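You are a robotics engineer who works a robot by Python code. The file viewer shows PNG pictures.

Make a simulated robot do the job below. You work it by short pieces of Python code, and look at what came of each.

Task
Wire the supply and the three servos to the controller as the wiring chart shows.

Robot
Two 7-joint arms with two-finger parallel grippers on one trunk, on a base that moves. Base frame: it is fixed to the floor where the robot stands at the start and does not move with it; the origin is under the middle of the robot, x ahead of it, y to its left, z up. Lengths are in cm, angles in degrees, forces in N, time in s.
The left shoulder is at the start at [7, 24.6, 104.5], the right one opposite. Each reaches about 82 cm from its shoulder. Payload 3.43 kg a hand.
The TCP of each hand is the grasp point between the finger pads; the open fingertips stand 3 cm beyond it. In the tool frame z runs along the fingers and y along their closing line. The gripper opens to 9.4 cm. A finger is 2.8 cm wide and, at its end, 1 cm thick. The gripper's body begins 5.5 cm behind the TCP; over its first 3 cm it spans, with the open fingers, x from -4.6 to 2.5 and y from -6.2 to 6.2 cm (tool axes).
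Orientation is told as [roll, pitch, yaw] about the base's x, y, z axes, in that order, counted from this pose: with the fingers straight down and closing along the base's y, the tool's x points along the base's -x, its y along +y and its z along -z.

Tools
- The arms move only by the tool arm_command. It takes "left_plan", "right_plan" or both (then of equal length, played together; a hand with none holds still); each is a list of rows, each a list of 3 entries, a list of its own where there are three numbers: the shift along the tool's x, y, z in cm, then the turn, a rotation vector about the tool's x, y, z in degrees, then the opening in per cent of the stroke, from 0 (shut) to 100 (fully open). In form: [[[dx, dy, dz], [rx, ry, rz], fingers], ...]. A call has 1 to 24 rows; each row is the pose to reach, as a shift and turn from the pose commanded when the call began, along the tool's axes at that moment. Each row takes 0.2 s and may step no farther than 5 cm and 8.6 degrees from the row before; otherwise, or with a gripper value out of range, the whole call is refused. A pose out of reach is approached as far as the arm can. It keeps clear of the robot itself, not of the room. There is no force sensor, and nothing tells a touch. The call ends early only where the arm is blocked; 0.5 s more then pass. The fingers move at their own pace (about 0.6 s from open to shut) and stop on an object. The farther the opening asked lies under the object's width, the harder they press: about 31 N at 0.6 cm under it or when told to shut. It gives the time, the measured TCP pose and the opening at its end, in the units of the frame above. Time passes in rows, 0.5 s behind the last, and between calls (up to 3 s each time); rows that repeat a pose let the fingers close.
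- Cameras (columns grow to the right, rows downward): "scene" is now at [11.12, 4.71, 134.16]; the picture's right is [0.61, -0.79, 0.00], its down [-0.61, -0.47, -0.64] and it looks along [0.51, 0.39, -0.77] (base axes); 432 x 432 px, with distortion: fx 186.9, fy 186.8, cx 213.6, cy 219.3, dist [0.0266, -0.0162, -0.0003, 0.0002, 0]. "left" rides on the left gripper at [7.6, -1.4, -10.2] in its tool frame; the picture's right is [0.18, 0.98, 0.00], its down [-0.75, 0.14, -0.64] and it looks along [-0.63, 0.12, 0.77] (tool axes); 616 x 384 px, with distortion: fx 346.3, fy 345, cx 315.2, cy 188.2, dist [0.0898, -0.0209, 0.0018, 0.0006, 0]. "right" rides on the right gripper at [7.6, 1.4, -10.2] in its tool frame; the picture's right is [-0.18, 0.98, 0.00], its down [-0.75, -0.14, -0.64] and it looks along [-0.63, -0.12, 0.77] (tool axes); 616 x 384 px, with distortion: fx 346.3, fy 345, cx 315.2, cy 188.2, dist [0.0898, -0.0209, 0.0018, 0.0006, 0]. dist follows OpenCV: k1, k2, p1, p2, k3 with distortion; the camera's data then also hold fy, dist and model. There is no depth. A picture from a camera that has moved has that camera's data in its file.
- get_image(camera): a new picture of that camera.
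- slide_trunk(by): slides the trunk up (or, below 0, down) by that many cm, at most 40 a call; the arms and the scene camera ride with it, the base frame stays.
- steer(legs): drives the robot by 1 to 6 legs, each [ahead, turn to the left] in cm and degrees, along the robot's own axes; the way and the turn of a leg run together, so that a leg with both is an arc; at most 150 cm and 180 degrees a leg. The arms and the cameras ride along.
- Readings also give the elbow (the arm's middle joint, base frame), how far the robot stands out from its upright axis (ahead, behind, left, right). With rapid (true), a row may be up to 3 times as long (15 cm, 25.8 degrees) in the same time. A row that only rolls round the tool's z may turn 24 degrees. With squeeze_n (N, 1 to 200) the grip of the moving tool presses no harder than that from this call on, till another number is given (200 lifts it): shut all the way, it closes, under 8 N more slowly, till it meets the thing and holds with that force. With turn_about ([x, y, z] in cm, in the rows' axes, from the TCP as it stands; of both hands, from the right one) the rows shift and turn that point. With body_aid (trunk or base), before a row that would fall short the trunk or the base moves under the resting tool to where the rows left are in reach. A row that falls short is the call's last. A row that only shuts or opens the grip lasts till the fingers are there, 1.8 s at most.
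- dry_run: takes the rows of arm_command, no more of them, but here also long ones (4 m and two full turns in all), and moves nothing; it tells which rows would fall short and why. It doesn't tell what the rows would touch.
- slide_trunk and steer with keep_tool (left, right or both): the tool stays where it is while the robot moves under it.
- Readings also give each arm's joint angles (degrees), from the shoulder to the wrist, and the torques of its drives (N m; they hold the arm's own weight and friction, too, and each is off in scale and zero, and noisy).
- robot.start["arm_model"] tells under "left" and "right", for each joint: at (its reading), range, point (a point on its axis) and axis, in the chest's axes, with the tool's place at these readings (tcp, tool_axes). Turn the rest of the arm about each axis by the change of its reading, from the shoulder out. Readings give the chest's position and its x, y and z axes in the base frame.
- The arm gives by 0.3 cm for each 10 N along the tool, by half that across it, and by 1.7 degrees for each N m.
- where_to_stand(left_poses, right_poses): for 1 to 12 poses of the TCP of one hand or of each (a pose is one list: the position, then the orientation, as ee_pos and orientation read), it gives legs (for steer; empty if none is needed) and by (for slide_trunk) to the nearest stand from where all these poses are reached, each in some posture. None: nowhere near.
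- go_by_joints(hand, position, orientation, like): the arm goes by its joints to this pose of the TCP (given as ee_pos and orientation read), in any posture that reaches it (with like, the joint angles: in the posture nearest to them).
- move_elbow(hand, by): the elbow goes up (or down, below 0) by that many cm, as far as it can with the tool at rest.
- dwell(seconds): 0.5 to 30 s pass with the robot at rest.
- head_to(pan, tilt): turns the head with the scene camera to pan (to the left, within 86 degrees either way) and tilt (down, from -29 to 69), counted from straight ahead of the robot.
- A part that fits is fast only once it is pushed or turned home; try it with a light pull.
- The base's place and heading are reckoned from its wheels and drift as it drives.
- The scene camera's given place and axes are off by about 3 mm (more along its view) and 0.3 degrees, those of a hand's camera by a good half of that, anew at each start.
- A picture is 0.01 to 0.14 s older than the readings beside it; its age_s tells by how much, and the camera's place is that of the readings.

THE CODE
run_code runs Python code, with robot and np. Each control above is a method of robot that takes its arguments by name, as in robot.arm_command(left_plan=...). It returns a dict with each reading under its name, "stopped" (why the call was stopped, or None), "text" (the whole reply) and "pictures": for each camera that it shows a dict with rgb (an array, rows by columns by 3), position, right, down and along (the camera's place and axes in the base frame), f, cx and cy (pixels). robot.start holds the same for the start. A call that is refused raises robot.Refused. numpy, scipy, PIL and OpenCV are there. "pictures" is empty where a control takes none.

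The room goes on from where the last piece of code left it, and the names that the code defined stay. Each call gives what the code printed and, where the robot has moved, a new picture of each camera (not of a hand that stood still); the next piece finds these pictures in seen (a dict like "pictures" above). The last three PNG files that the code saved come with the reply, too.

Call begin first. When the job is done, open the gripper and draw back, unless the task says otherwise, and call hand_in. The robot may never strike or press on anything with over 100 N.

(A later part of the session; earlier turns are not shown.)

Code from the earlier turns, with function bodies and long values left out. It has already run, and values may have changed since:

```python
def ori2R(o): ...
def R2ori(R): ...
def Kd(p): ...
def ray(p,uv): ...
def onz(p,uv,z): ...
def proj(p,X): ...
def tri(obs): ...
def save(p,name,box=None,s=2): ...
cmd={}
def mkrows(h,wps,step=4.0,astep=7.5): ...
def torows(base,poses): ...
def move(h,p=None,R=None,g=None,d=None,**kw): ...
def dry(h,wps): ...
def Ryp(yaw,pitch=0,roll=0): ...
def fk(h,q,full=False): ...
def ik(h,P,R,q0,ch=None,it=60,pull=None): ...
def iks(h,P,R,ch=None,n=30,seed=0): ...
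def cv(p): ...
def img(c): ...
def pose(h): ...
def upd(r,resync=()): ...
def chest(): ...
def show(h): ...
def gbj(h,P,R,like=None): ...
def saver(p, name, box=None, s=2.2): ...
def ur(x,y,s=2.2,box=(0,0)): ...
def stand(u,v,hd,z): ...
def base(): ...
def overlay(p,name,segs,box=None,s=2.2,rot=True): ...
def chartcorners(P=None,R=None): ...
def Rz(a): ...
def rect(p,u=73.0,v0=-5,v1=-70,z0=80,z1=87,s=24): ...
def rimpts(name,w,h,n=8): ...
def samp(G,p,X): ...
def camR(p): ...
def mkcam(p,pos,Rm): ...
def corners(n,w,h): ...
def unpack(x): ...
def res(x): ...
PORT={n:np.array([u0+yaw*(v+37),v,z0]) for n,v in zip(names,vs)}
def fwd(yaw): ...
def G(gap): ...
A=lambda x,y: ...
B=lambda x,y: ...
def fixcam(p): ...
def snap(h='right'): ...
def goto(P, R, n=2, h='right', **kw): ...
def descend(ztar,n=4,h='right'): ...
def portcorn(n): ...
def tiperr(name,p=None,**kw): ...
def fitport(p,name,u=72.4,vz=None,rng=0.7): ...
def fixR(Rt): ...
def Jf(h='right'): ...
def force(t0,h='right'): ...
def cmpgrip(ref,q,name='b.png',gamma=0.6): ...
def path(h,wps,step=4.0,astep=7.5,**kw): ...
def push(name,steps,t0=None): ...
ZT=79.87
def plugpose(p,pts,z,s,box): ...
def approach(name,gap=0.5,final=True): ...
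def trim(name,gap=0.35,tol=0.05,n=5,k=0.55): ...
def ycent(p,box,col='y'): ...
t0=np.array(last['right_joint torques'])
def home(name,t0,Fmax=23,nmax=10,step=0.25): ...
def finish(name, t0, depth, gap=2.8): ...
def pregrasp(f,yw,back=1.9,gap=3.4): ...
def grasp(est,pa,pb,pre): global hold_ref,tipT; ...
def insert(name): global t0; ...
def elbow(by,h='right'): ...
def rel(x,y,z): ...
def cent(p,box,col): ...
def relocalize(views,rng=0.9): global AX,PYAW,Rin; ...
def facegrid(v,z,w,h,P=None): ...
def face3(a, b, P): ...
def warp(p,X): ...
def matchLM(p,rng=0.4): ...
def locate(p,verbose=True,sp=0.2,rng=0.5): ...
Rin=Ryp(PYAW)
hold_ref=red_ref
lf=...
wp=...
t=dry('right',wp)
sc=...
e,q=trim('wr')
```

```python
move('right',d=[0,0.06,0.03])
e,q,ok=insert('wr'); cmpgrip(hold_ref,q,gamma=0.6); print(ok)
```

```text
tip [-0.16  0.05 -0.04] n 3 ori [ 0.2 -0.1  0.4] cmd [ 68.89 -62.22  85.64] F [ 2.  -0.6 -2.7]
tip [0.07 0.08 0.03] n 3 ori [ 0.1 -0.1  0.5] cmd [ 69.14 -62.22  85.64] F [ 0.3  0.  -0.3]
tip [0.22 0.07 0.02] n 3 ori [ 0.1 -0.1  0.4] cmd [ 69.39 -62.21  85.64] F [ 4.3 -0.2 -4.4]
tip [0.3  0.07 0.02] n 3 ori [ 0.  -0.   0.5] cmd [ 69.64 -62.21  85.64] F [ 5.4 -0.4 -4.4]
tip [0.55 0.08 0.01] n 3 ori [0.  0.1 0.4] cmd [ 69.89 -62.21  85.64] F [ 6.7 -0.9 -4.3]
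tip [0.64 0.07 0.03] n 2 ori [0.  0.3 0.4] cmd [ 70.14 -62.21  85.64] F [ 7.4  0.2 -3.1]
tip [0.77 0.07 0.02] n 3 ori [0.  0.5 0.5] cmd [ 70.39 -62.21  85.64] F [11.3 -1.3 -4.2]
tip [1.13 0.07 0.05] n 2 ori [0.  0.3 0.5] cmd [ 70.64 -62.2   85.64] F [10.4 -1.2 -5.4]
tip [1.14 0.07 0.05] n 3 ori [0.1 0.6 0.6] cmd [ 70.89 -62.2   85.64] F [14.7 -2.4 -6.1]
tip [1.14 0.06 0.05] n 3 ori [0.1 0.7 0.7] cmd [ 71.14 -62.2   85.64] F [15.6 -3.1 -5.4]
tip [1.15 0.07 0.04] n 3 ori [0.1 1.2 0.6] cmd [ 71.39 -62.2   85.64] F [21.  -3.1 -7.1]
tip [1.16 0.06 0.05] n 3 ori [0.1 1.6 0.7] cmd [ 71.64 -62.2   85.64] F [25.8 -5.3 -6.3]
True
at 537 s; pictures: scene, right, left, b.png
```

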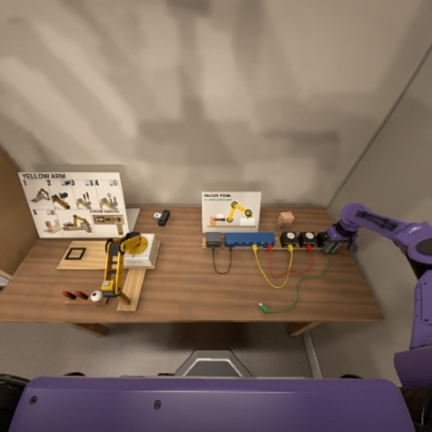

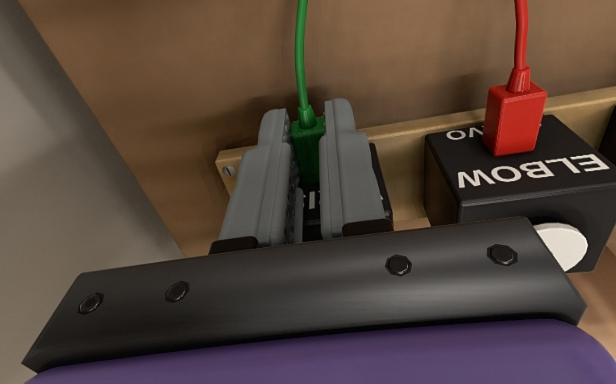

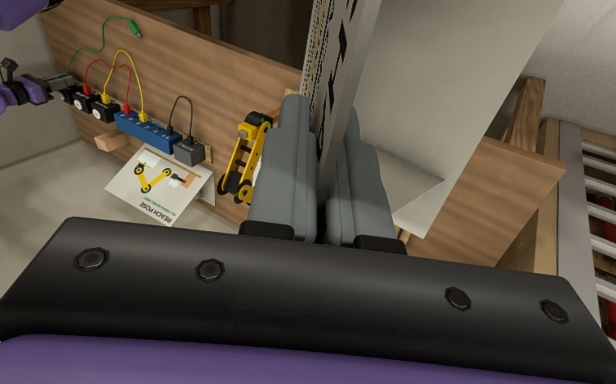

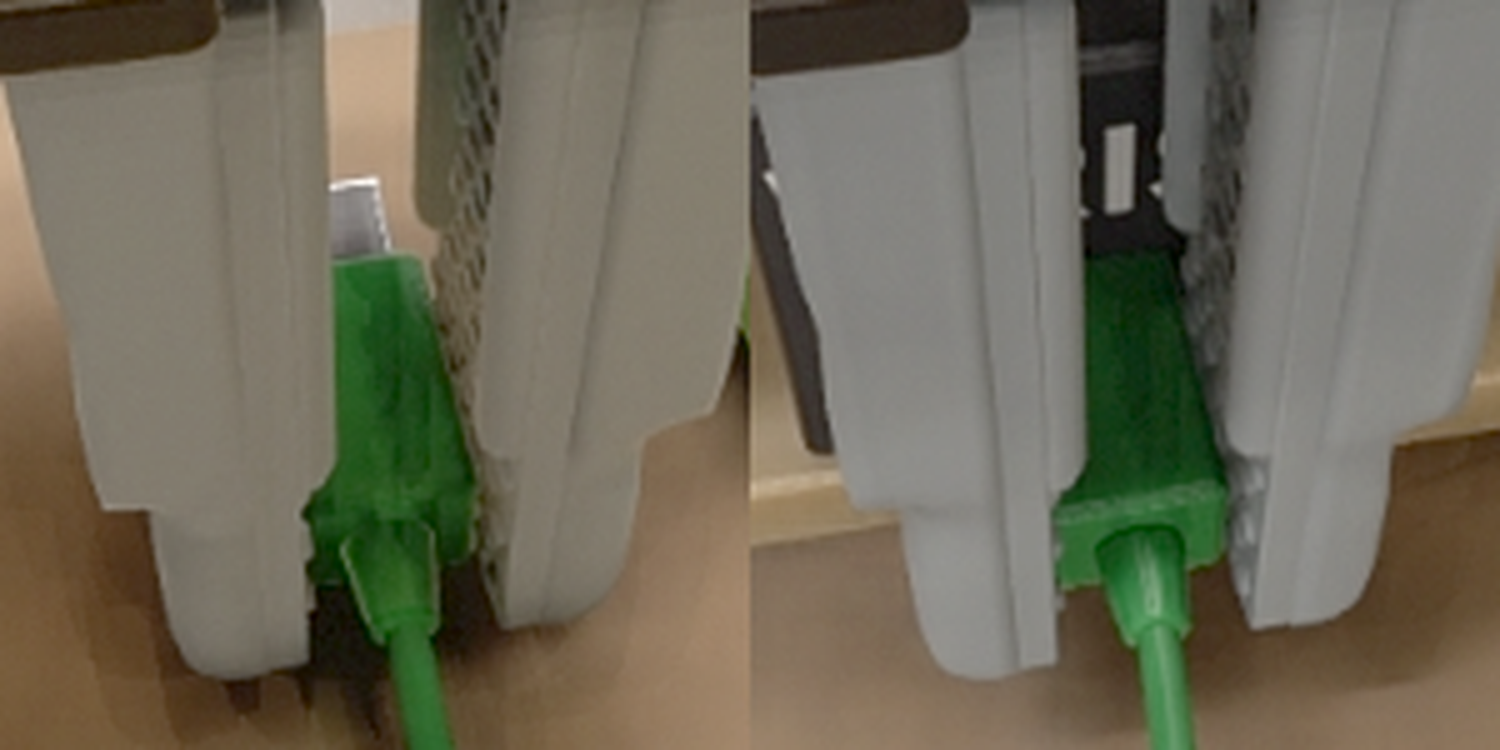

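```python
z1=finish('wr',t0,1.14)
if z1:
    sc=img('scene'); save(sc,'b.png',(240,255,340,335),10)
    a=onz(sc,(259.5,304),80.6); b=onz(sc,(267.5,312.5),80.6); print(a,b)
    yw=np.degrees(np.arctan2(*(a-b)[[1,0]])); print(yw); c=(a+b)/2
    P=c-1*fwd(yw)
    wp=[([60,-50,94],Ryp(20),G(3.6)),([P[0],P[1],92],Ryp(yw),G(3.6)),([P[0],P[1],87.5],Ryp(yw),G(3.6))]
    t=dry('right',wp); print(t)
    if 'every row' in t:
        path('right',wp); show('right'); c1=snap(); saver(c1,'a.png',(200,170,420,350),5)
```

```text
tip [1.18 0.08 0.01] n 2 ori [-0.   1.1  0.5] cmd [ 71.14 -62.2   85.64] F [15.8 -1.4 -4.2]
tip [1.14 0.06 0.06] n 2 ori [-0.1  0.6  0.6] cmd [ 70.64 -62.2   85.64] F [ 5.1 -0.3 -0.7]
tip [1.15 0.07 0.05] n 3 ori [-0.2  0.   0.5] cmd [ 70.42 -62.21  85.64] F [ 1.6 -0.4 -2.4]
tip [1.14 0.07 0.05] n 3 ori [-0.2 -0.1  0.5] cmd [ 70.2  -62.21  85.64] F [-3.2  0.9  0.5]
tip [1.13 0.07 0.04] n 2 ori [-0.   0.1  0.6] cmd [ 70.5  -62.2   85.64] F [ 4.1 -2.2 -3.2]
[ 47.99089958 -29.04459195  80.6       ] [ 45.10100416 -31.46386089  80.6       ]
39.93430371348375
every row is in reach
right [ 45.36 -31.05  87.49] [-0.2 -0.3 40. ] gap 3.6 q [109.4, 43.2, 31.8, 133.1, -98.2, -56.5, 66.4] elb [ 42.9 -55.4 129.5]
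at 545 s; pictures: scene, right, left, b.png, a.png
```

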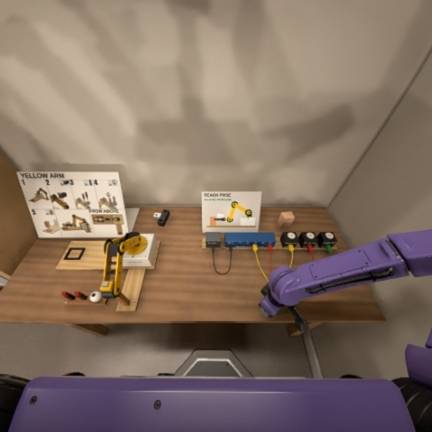

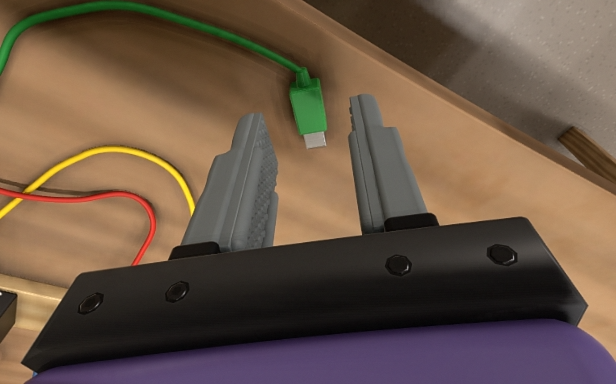

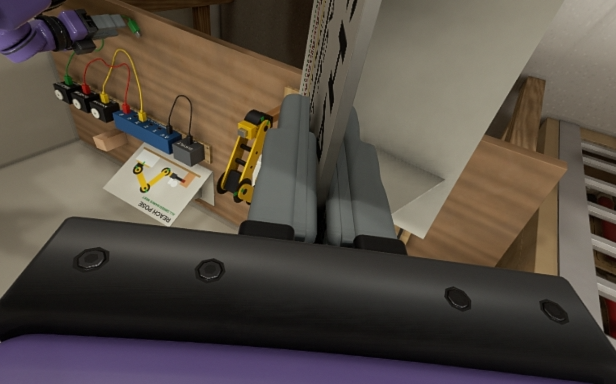

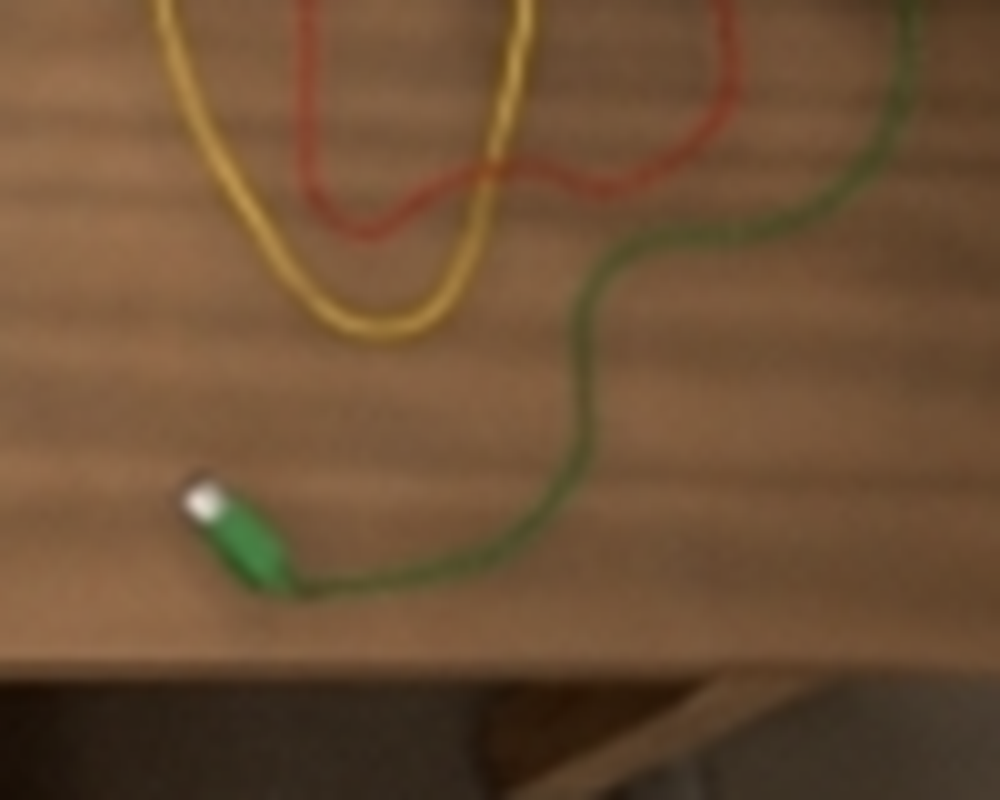

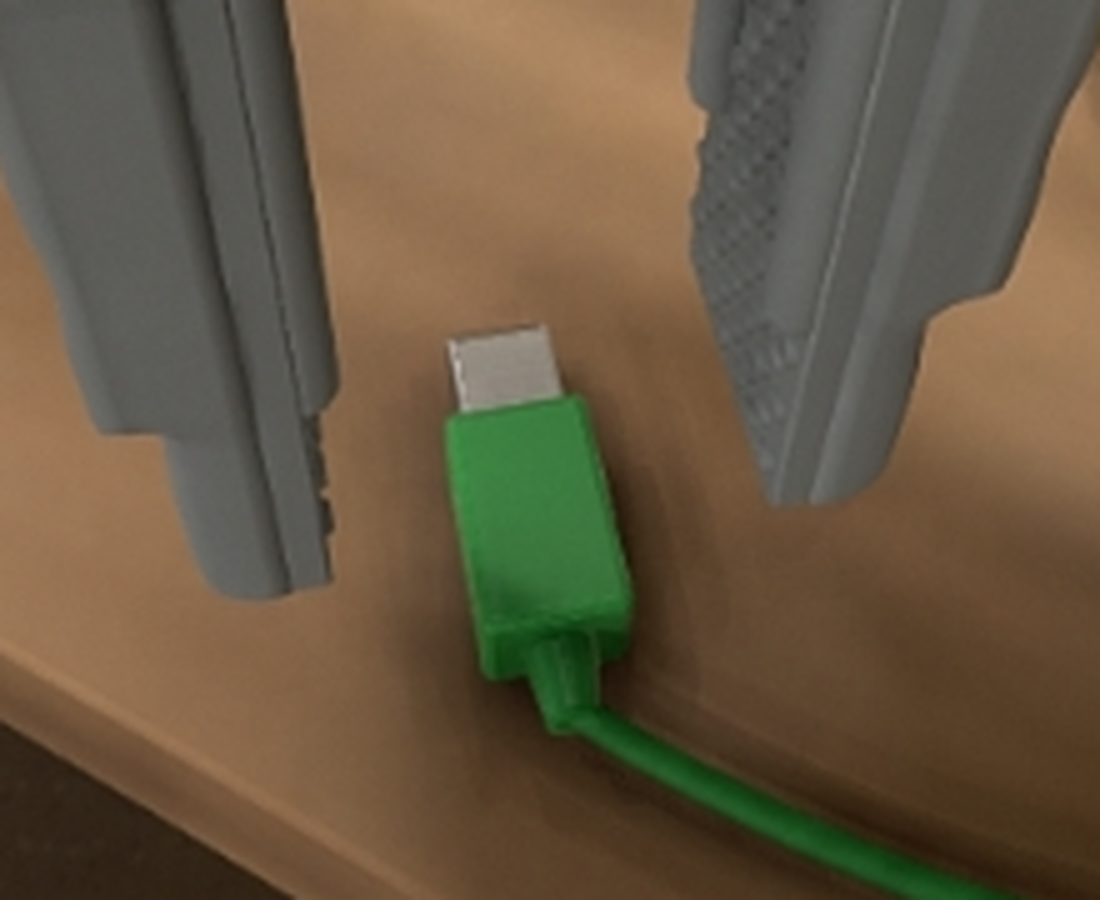

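```python
f,yw=plugpose(c1,[(444,416),(583,394),(481,632),(635,606)],ZT+1.4,5,(200,170))
est,y2=pregrasp(f,yw)
```

```text
front [ 47.13 -29.82  81.27] yaw 39.4 len 2.52 w 1.56 1.58
offs [[-0.14, 0.05, 0.09], [-0.03, -0.06, -0.01], [-0.08, -0.02, 0.07], [-0.21, 0.15, 0.15], [-0.12, -0.1, 0.31]]
est [ 45.89 -31.    83.17]
right [ 45.89 -31.1   83.36] [-0.2 -0.3 39.4] gap 3.36 q [101.0, 40.2, 32.5, 126.5, -104.5, -53.3, 68.3] elb [ 44.1 -53.9 126.4]
at 550 s; pictures: scene, right, a.png
```

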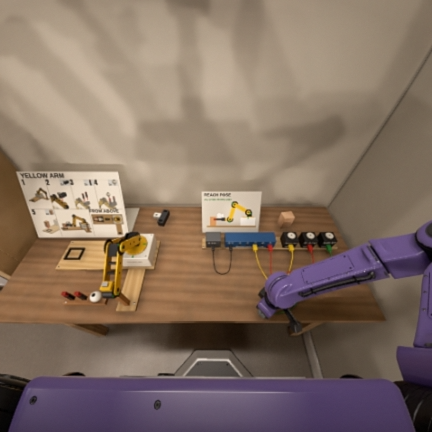

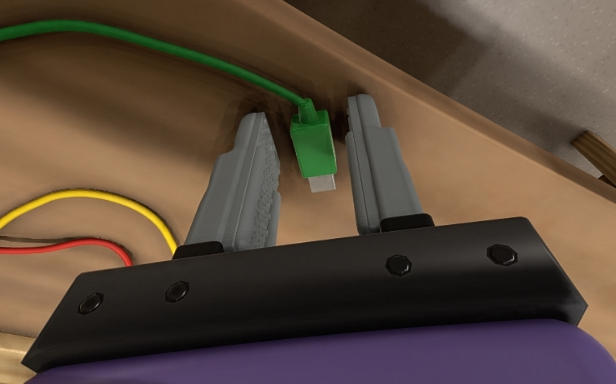

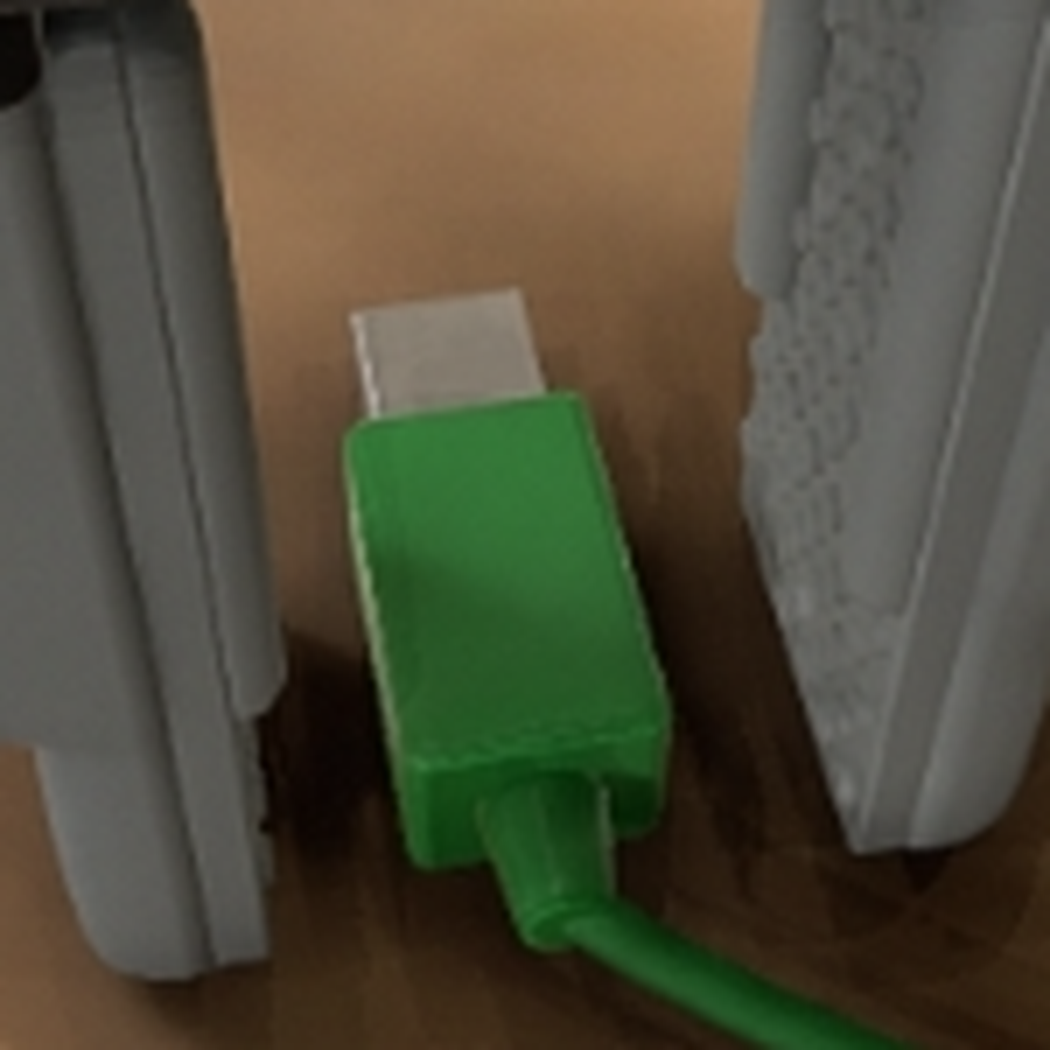

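```python
zs=[]
for d in ([0.2,0,-0.4],[0.15,0,0.2],[0,0,0.2]):
    move('right',d=cmd['right'][1]@d); zs.append(pose('right')[0][2]-cmd['right'][0][2]); show('right')
print(zs,cmd['right'][0]); y2=snap(); saver(y2,'a.png',(230,150,380,300),7)
```

```text
right [ 45.71 -31.28  83.6 ] [-0.2 -0.3 39.4] gap 3.36 q [101.6, 40.9, 32.2, 127.4, -104.6, -53.5, 68.3] elb [ 44.1 -54.2 126.7]
right [ 45.52 -31.26  83.33] [-0.2 -0.3 39.3] gap 3.36 q [101.3, 40.9, 32.1, 127.3, -105.0, -53.4, 68.6] elb [ 44.3 -54.5 126.6]
right [ 45.59 -31.23  83.18] [-0.2 -0.3 39.5] gap 3.36 q [100.9, 40.6, 32.1, 126.9, -105.3, -53.3, 68.7] elb [ 44.3 -54.2 126.4]
[np.float64(0.15415277777769631), np.float64(0.08415277777770314), np.float64(0.1341527777777145)] [ 45.74085906 -31.22180383  83.04584722]
at 552 s; pictures: scene, right, a.png
```

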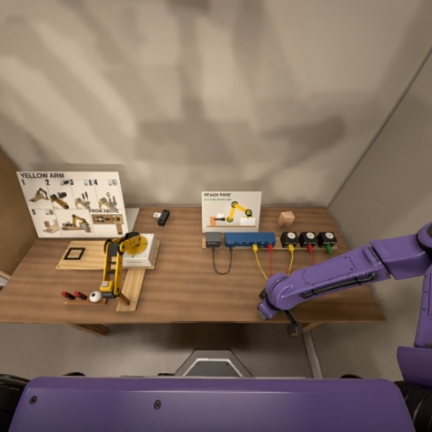

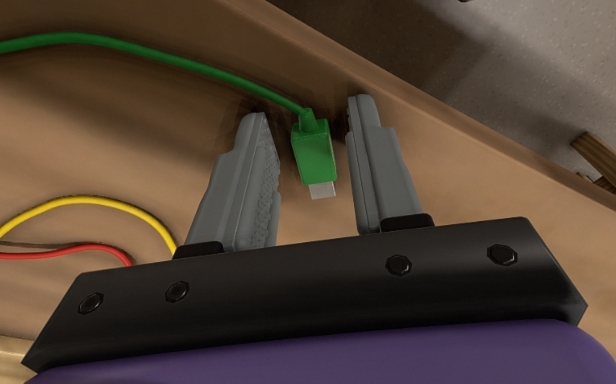

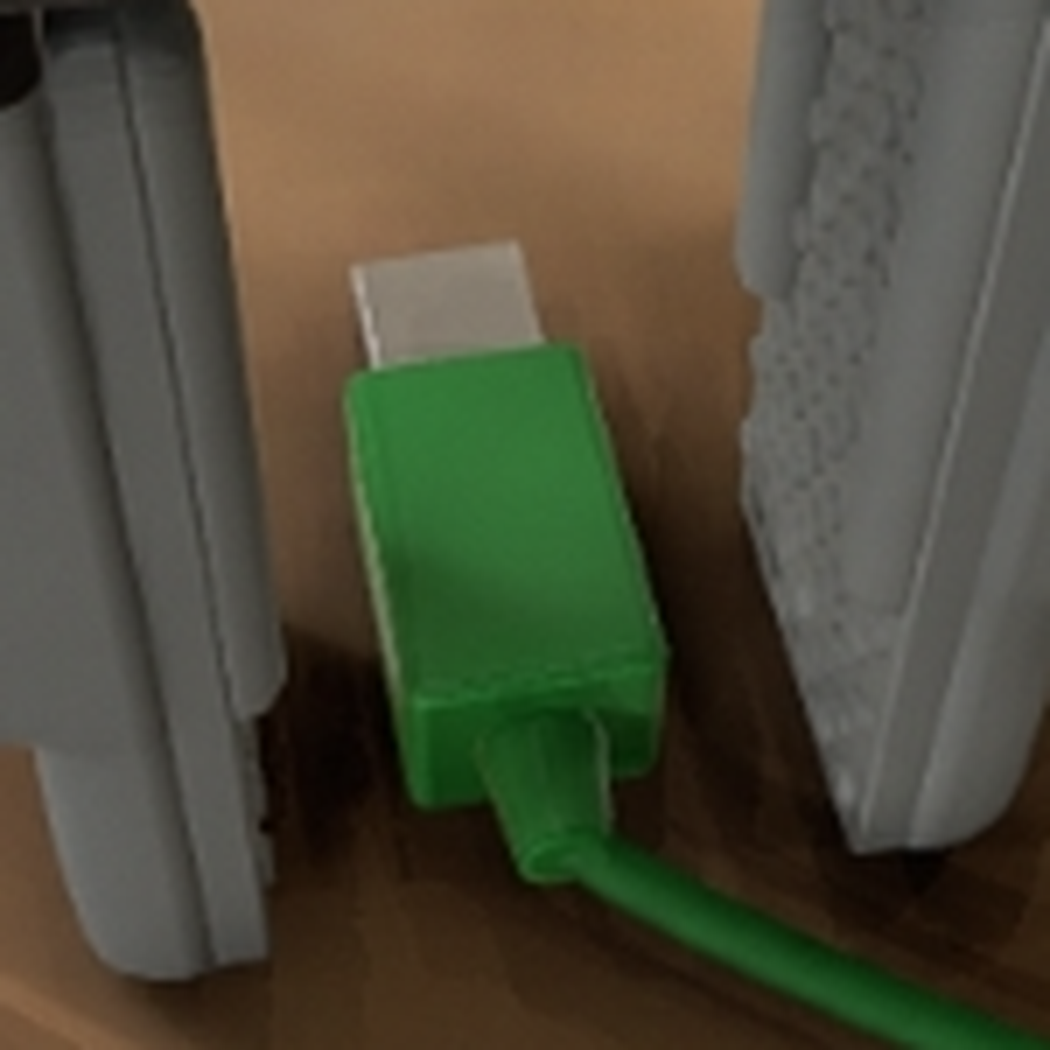

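```python
est=np.array([0,0,83.17])
grasp(est,(350,266),(518,240),y2)
wp=[([47,-30.5,87],Ryp(39),0),([54,-27,91],Ryp(25),0),([62,-26.5,91],Ryp(8),0),([66.5,-26.9,88.5],Rin,0),([67,-26.9,86.3],Rin,0)]
t=dry('right',wp); print(t)
if 'every row' in t:
    path('right',wp[:4],step=1.3,astep=5); show('right'); sc=img('scene'); save(sc,'b.png',(220,200,380,350),5)
    r3=snap(); overlay(r3,'a.png',[[X] for X in PORT.values()]); tiperr('2',r3)
```

```text
[-3.15857658  0.61877037  2.23      ] [-3.18156101 -0.55308881  2.23      ]
[-3.32006879  0.          2.6       ]
right [ 45.58 -31.28  83.14] [-0.3 -0.3 39.2] gap 1.5 q [100.9, 40.6, 32.1, 127.0, -105.4, -53.3, 68.9] elb [ 44.4 -54.3 126.7]
every row is in reach
right [ 66.29 -27.16  88.5 ] [ 0.2 -0.2  0.3] gap 1.5 q [100.9, 25.2, 45.7, 88.3, -60.1, -59.8, 69.9] elb [ 48.1 -47.1 127.9]
ports [] labels 3 corr [-0.   -0.13 -0.07  0.14 -0.    0.06] rms 0.92
tip-port [-2.07 -0.19  2.82] by reading [-2.19 -0.13  2.79] ori [ 0.33 -0.33  0.46]
at 558 s; pictures: scene, right, c.png, b.png, a.png
```

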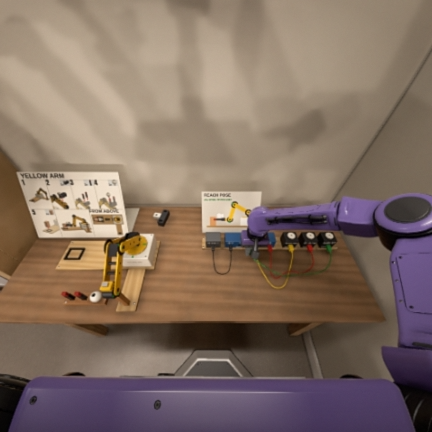

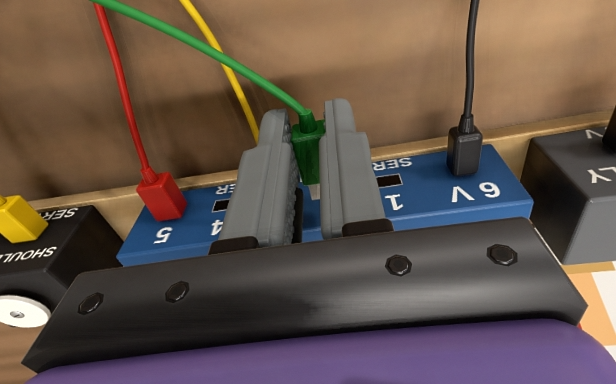

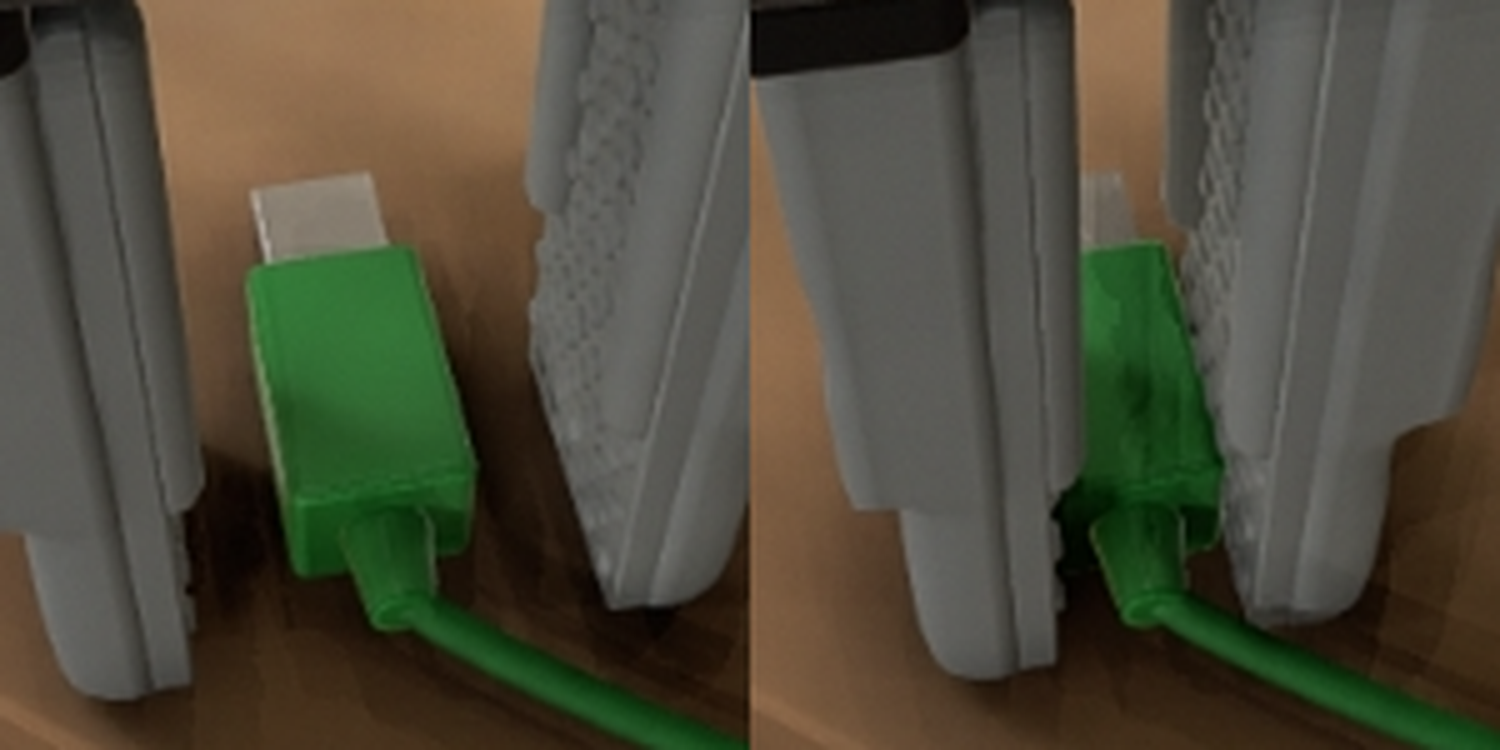

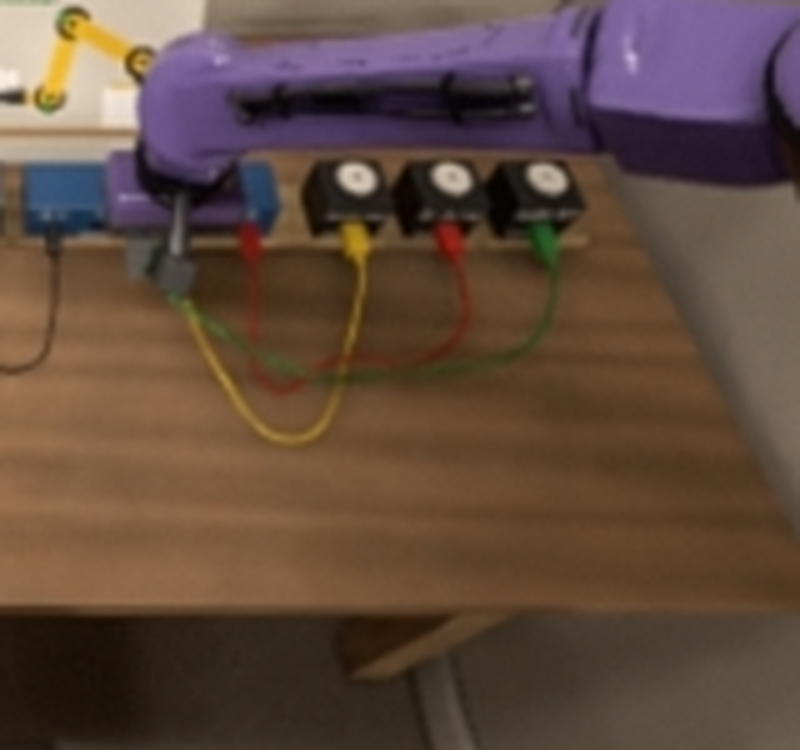

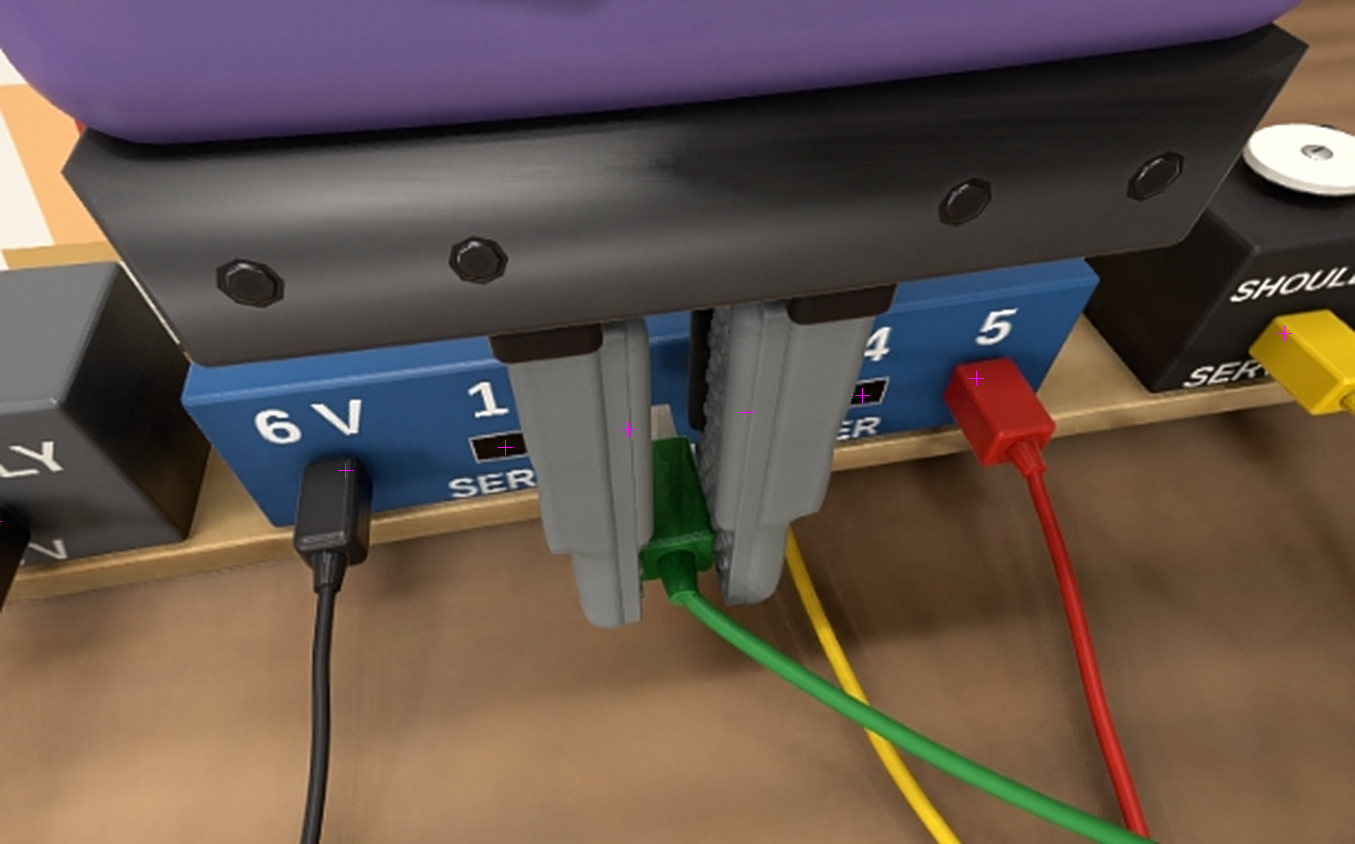

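```python
tipT=np.array([-3.27,0,2.6])
move('right',d=[0,0.2,0]); move('right',d=[0,0,-2.5],step=1)
e,q=approach('2'); e,q=trim('2'); cmpgrip(hold_ref,q,'c.png',gamma=0.6); saver(q,'a.png',(180,130,480,384),4)
```

```text
ports [] labels 0 corr [0. 0. 0. 0. 0. 0.] rms 0.0
tip-port [-2.25  0.23  0.42] by reading [-2.22  0.22  0.36] ori [ 0.13 -0.41  0.3 ]
ports ['4'] labels 0 corr [-0.03 -0.05 -0.   -0.01 -0.   -0.01] rms 0.15
tip-port [-1.35 -0.05 -0.09] by reading [-1.34  0.06 -0.24] ori [0.13 0.09 0.9 ]
ports ['4'] labels 3 corr [-0.06 -0.15  0.03 -0.01 -0.    0.  ] rms 0.65
tip-port [-0.64  0.09 -0.12] by reading [-0.66  0.22  0.01] ori [0.09 0.32 0.82]
ports ['4'] labels 5 corr [-0.08 -0.23 -0.12  0.03 -0.01  0.11] rms 0.65
tip-port [-0.44 -0.03  0.05] by reading [-0.52  0.15  0.16] ori [0.18 0.21 0.9 ]
tip-port [-0.44 -0.03  0.05] by reading [-0.52  0.15  0.16] ori [0.18 0.21 0.89]
tip-port [-0.42 -0.05  0.08] by reading [-0.51  0.14  0.17] ori [0.16 0.18 0.89]
tip-port [-0.42 -0.05  0.07] by reading [-0.51  0.14  0.17] ori [0.16 0.18 0.9 ]
tip-port [-0.41  0.06 -0.04] by reading [-0.43  0.22 -0.01] ori [0.07 0.16 0.84]
tip-port [-0.32  0.03  0.02] by reading [-0.37  0.08  0.1 ] ori [0.1  0.15 0.86]
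at 564 s; pictures: scene, right, c.png, a.png
```

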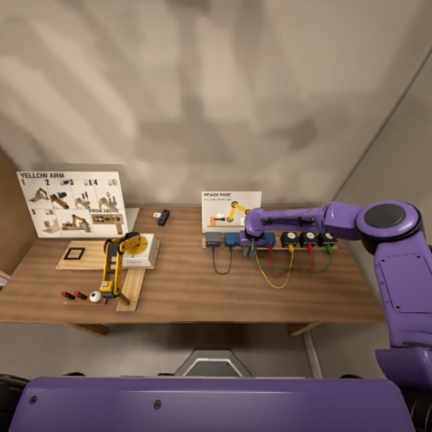

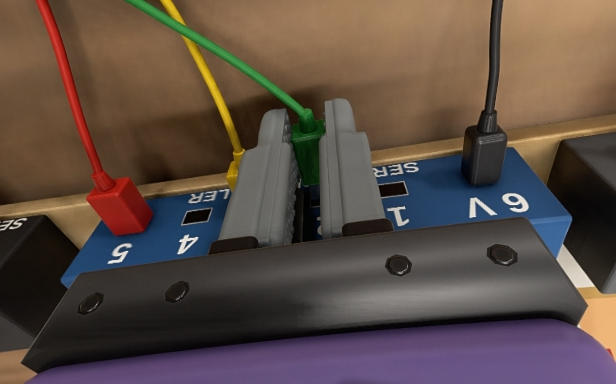

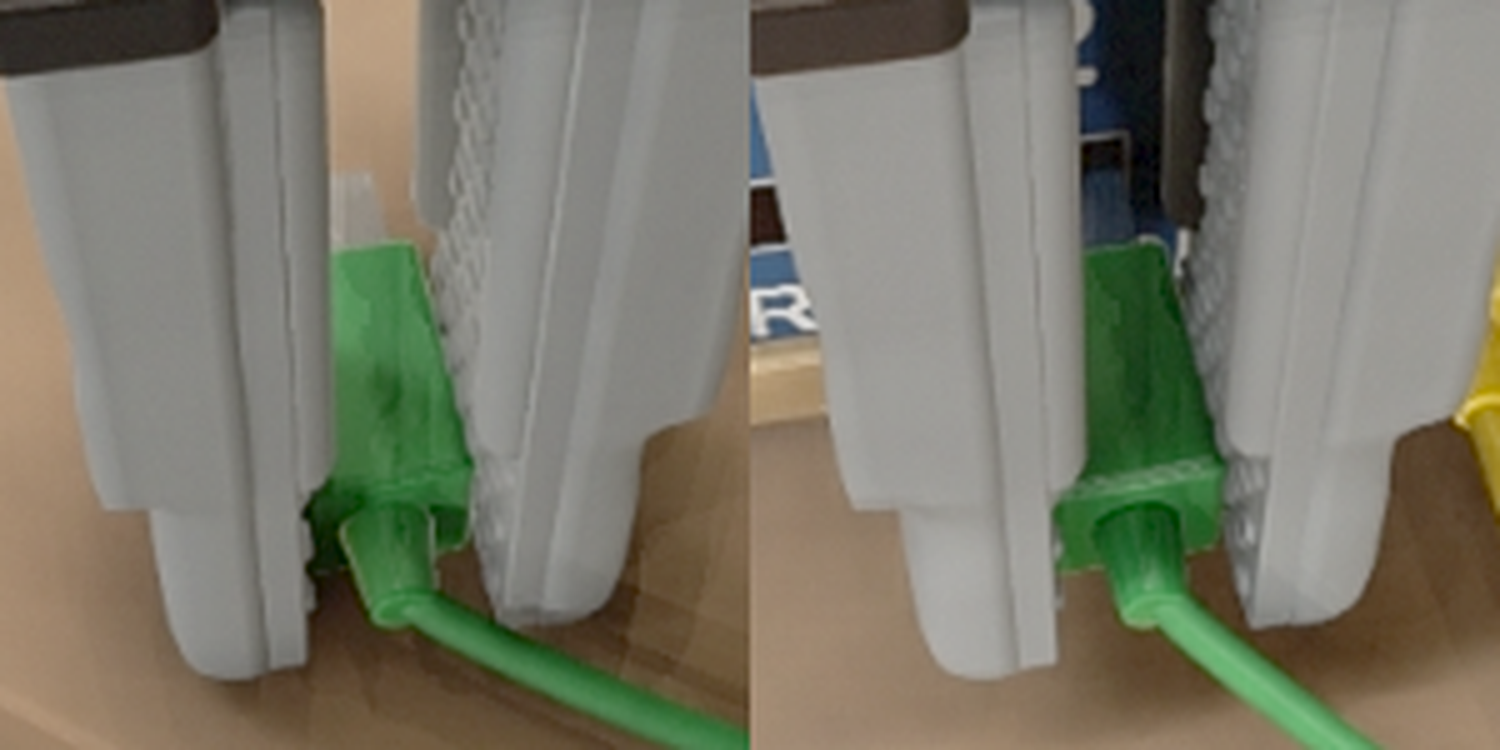

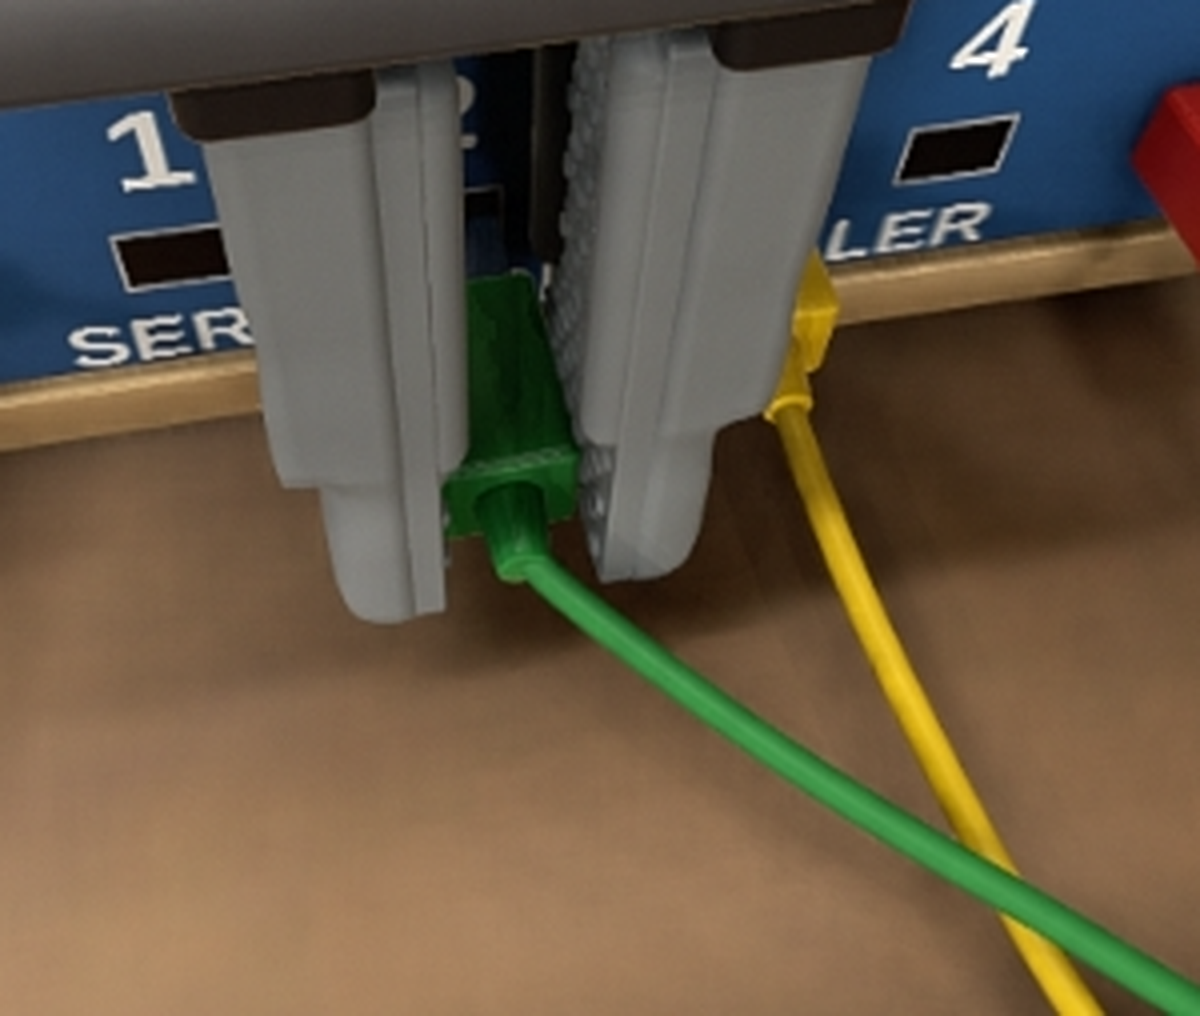

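```python
e,q,ok=insert('2'); cmpgrip(hold_ref,q,gamma=0.6); print(ok)
```

```text
tip [-0.03  0.05  0.07] n 5 ori [0.1 0.1 0.9] cmd [ 68.61 -26.93  85.71] F [ 0.4  1.5 -2.2]
tip [0.09 0.05 0.08] n 4 ori [0.  0.2 0.8] cmd [ 68.86 -26.92  85.71] F [ 3.4  2.1 -3.1]
tip [0.25 0.03 0.07] n 5 ori [0.1 0.3 0.9] cmd [ 69.11 -26.92  85.71] F [ 4.   2.3 -2.2]
tip [0.49 0.04 0.07] n 5 ori [-0.   0.4  0.8] cmd [ 69.36 -26.92  85.71] F [ 5.5  2.4 -3. ]
tip [0.56 0.04 0.08] n 5 ori [0.  0.5 0.9] cmd [ 69.61 -26.92  85.71] F [ 7.3  2.3 -3. ]
tip [0.68 0.04 0.08] n 5 ori [-0.   0.7  0.9] cmd [ 69.86 -26.92  85.71] F [10.7  2.8 -3.5]
tip [1.14 0.02 0.05] n 6 ori [0.  0.6 0.9] cmd [ 70.11 -26.91  85.71] F [ 9.3  2.8 -3.3]
tip [1.14 0.02 0.05] n 5 ori [0.2 0.7 0.9] cmd [ 70.36 -26.91  85.71] F [12.5  1.3 -3. ]
tip [1.15 0.02 0.04] n 6 ori [0.  1.  0.9] cmd [ 70.61 -26.91  85.71] F [18.3  1.5 -4.9]
tip [1.16 0.03 0.04] n 6 ori [0.  1.1 0.9] cmd [ 70.86 -26.91  85.71] F [23.7  2.2 -7.7]
True
at 570 s; pictures: scene, right, left, b.png
```

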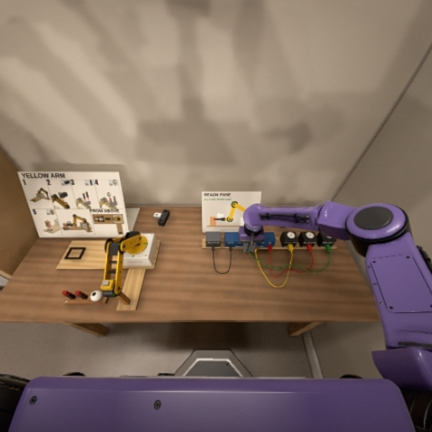

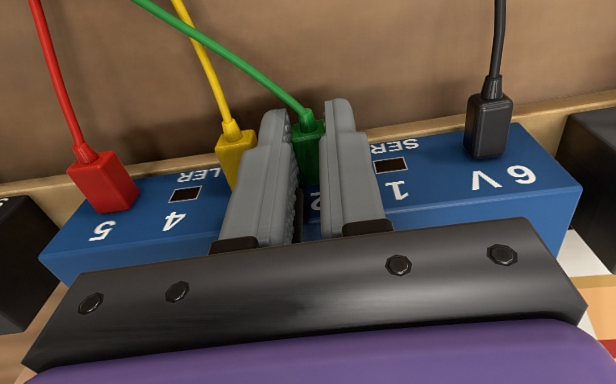

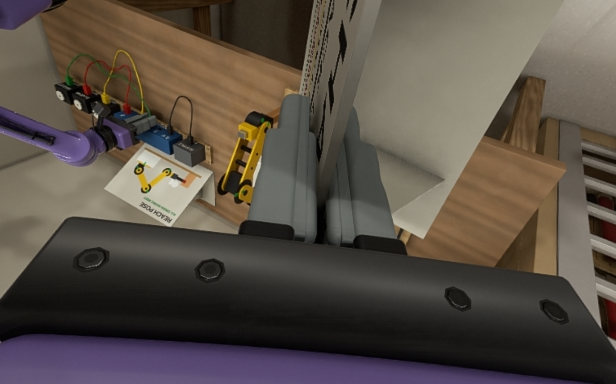

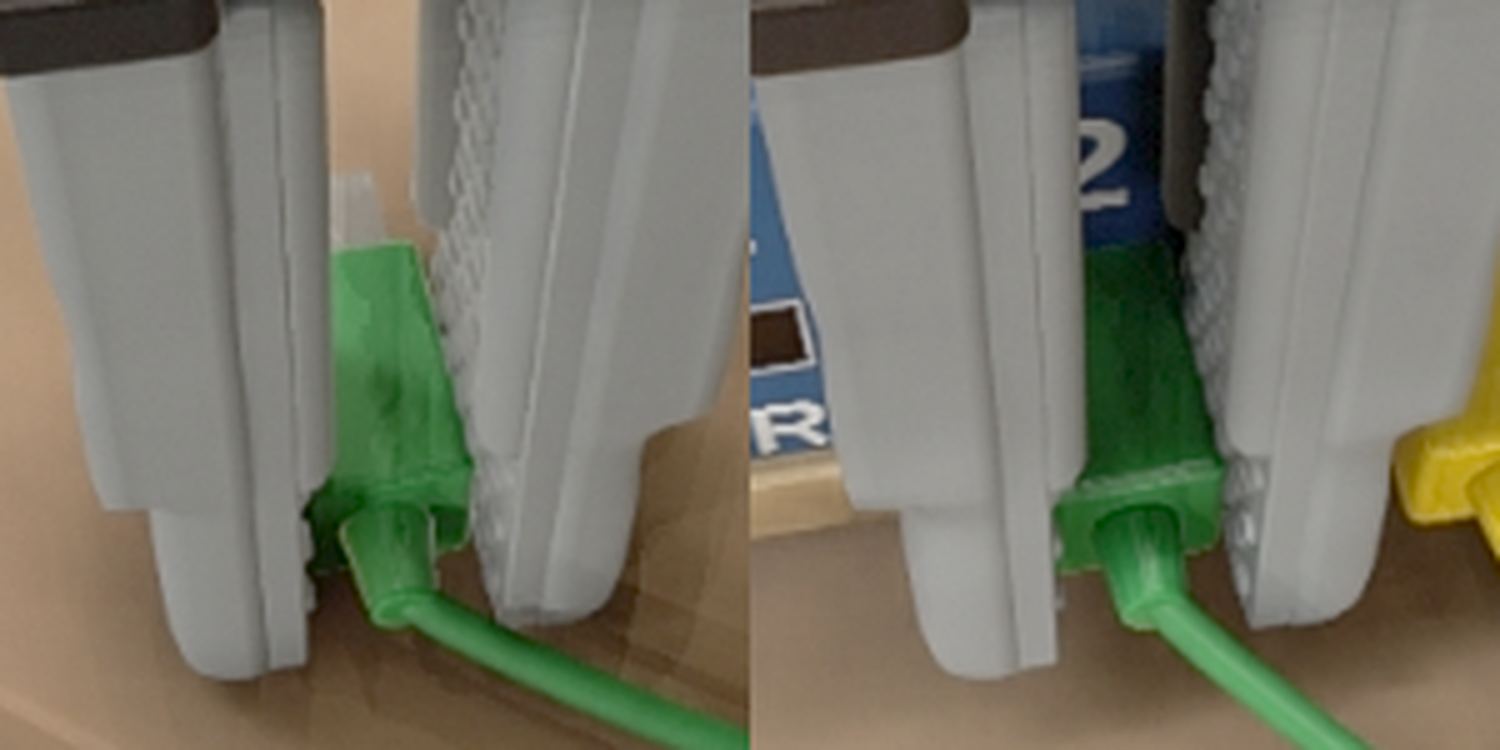

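```python
z1=finish('2',t0,1.14,gap=2.2)
move('right',[68,-27,96],Ryp(0,0),g=100)
INS=[]
for v in (-16,-32,-54):
    w=[([70,v,93],Ryp(0,12),100)]
    t=dry('right',w)
    if 'every row' not in t: print(v,t); continue
    path('right',w,step=2.5); INS.append(snap()); show('right')
save(np.vstack([np.rot90(p['rgb'],2)[170:384,100:520] for p in INS]),'a.png',s=2.2)
```

```text
tip [1.15 0.03 0.06] n 5 ori [0.1 0.8 0.8] cmd [ 70.36 -26.91  85.71] F [13.2  1.2 -1.7]
tip [1.15 0.03 0.05] n 6 ori [0.  0.4 0.8] cmd [ 69.86 -26.92  85.71] F [ 2.9  1.6 -1.2]
tip [1.15 0.03 0.06] n 6 ori [0.2 0.1 0.8] cmd [ 69.64 -26.92  85.71] F [-2.8  0.6  1.7]
tip [1.14 0.03 0.06] n 6 ori [0.2 0.1 0.9] cmd [ 69.94 -26.91  85.71] F [ 0.5 -0.6 -1.5]
right [ 69.76 -16.01  93.06] [ 0.2 11.8 -0.1] gap 9.37 q [94.4, 3.8, 54.7, 56.9, -31.2, -86.1, 67.5] elb [ 50.4 -36.1 124.7]
right [ 69.73 -32.05  92.98] [ 0.2 11.8 -0.1] gap 9.37 q [99.1, 26.6, 50.7, 71.8, -37.5, -82.5, 57.0] elb [ 48.4 -47.6 127.4]
right [ 69.77 -53.93  92.79] [ 0.2 11.8 -0.1] gap 9.37 q [97.7, 45.4, 49.3, 61.8, -38.5, -88.3, 33.6] elb [ 43.5 -55.7 126. ]
at 583 s; pictures: scene, right, left, a.png
```

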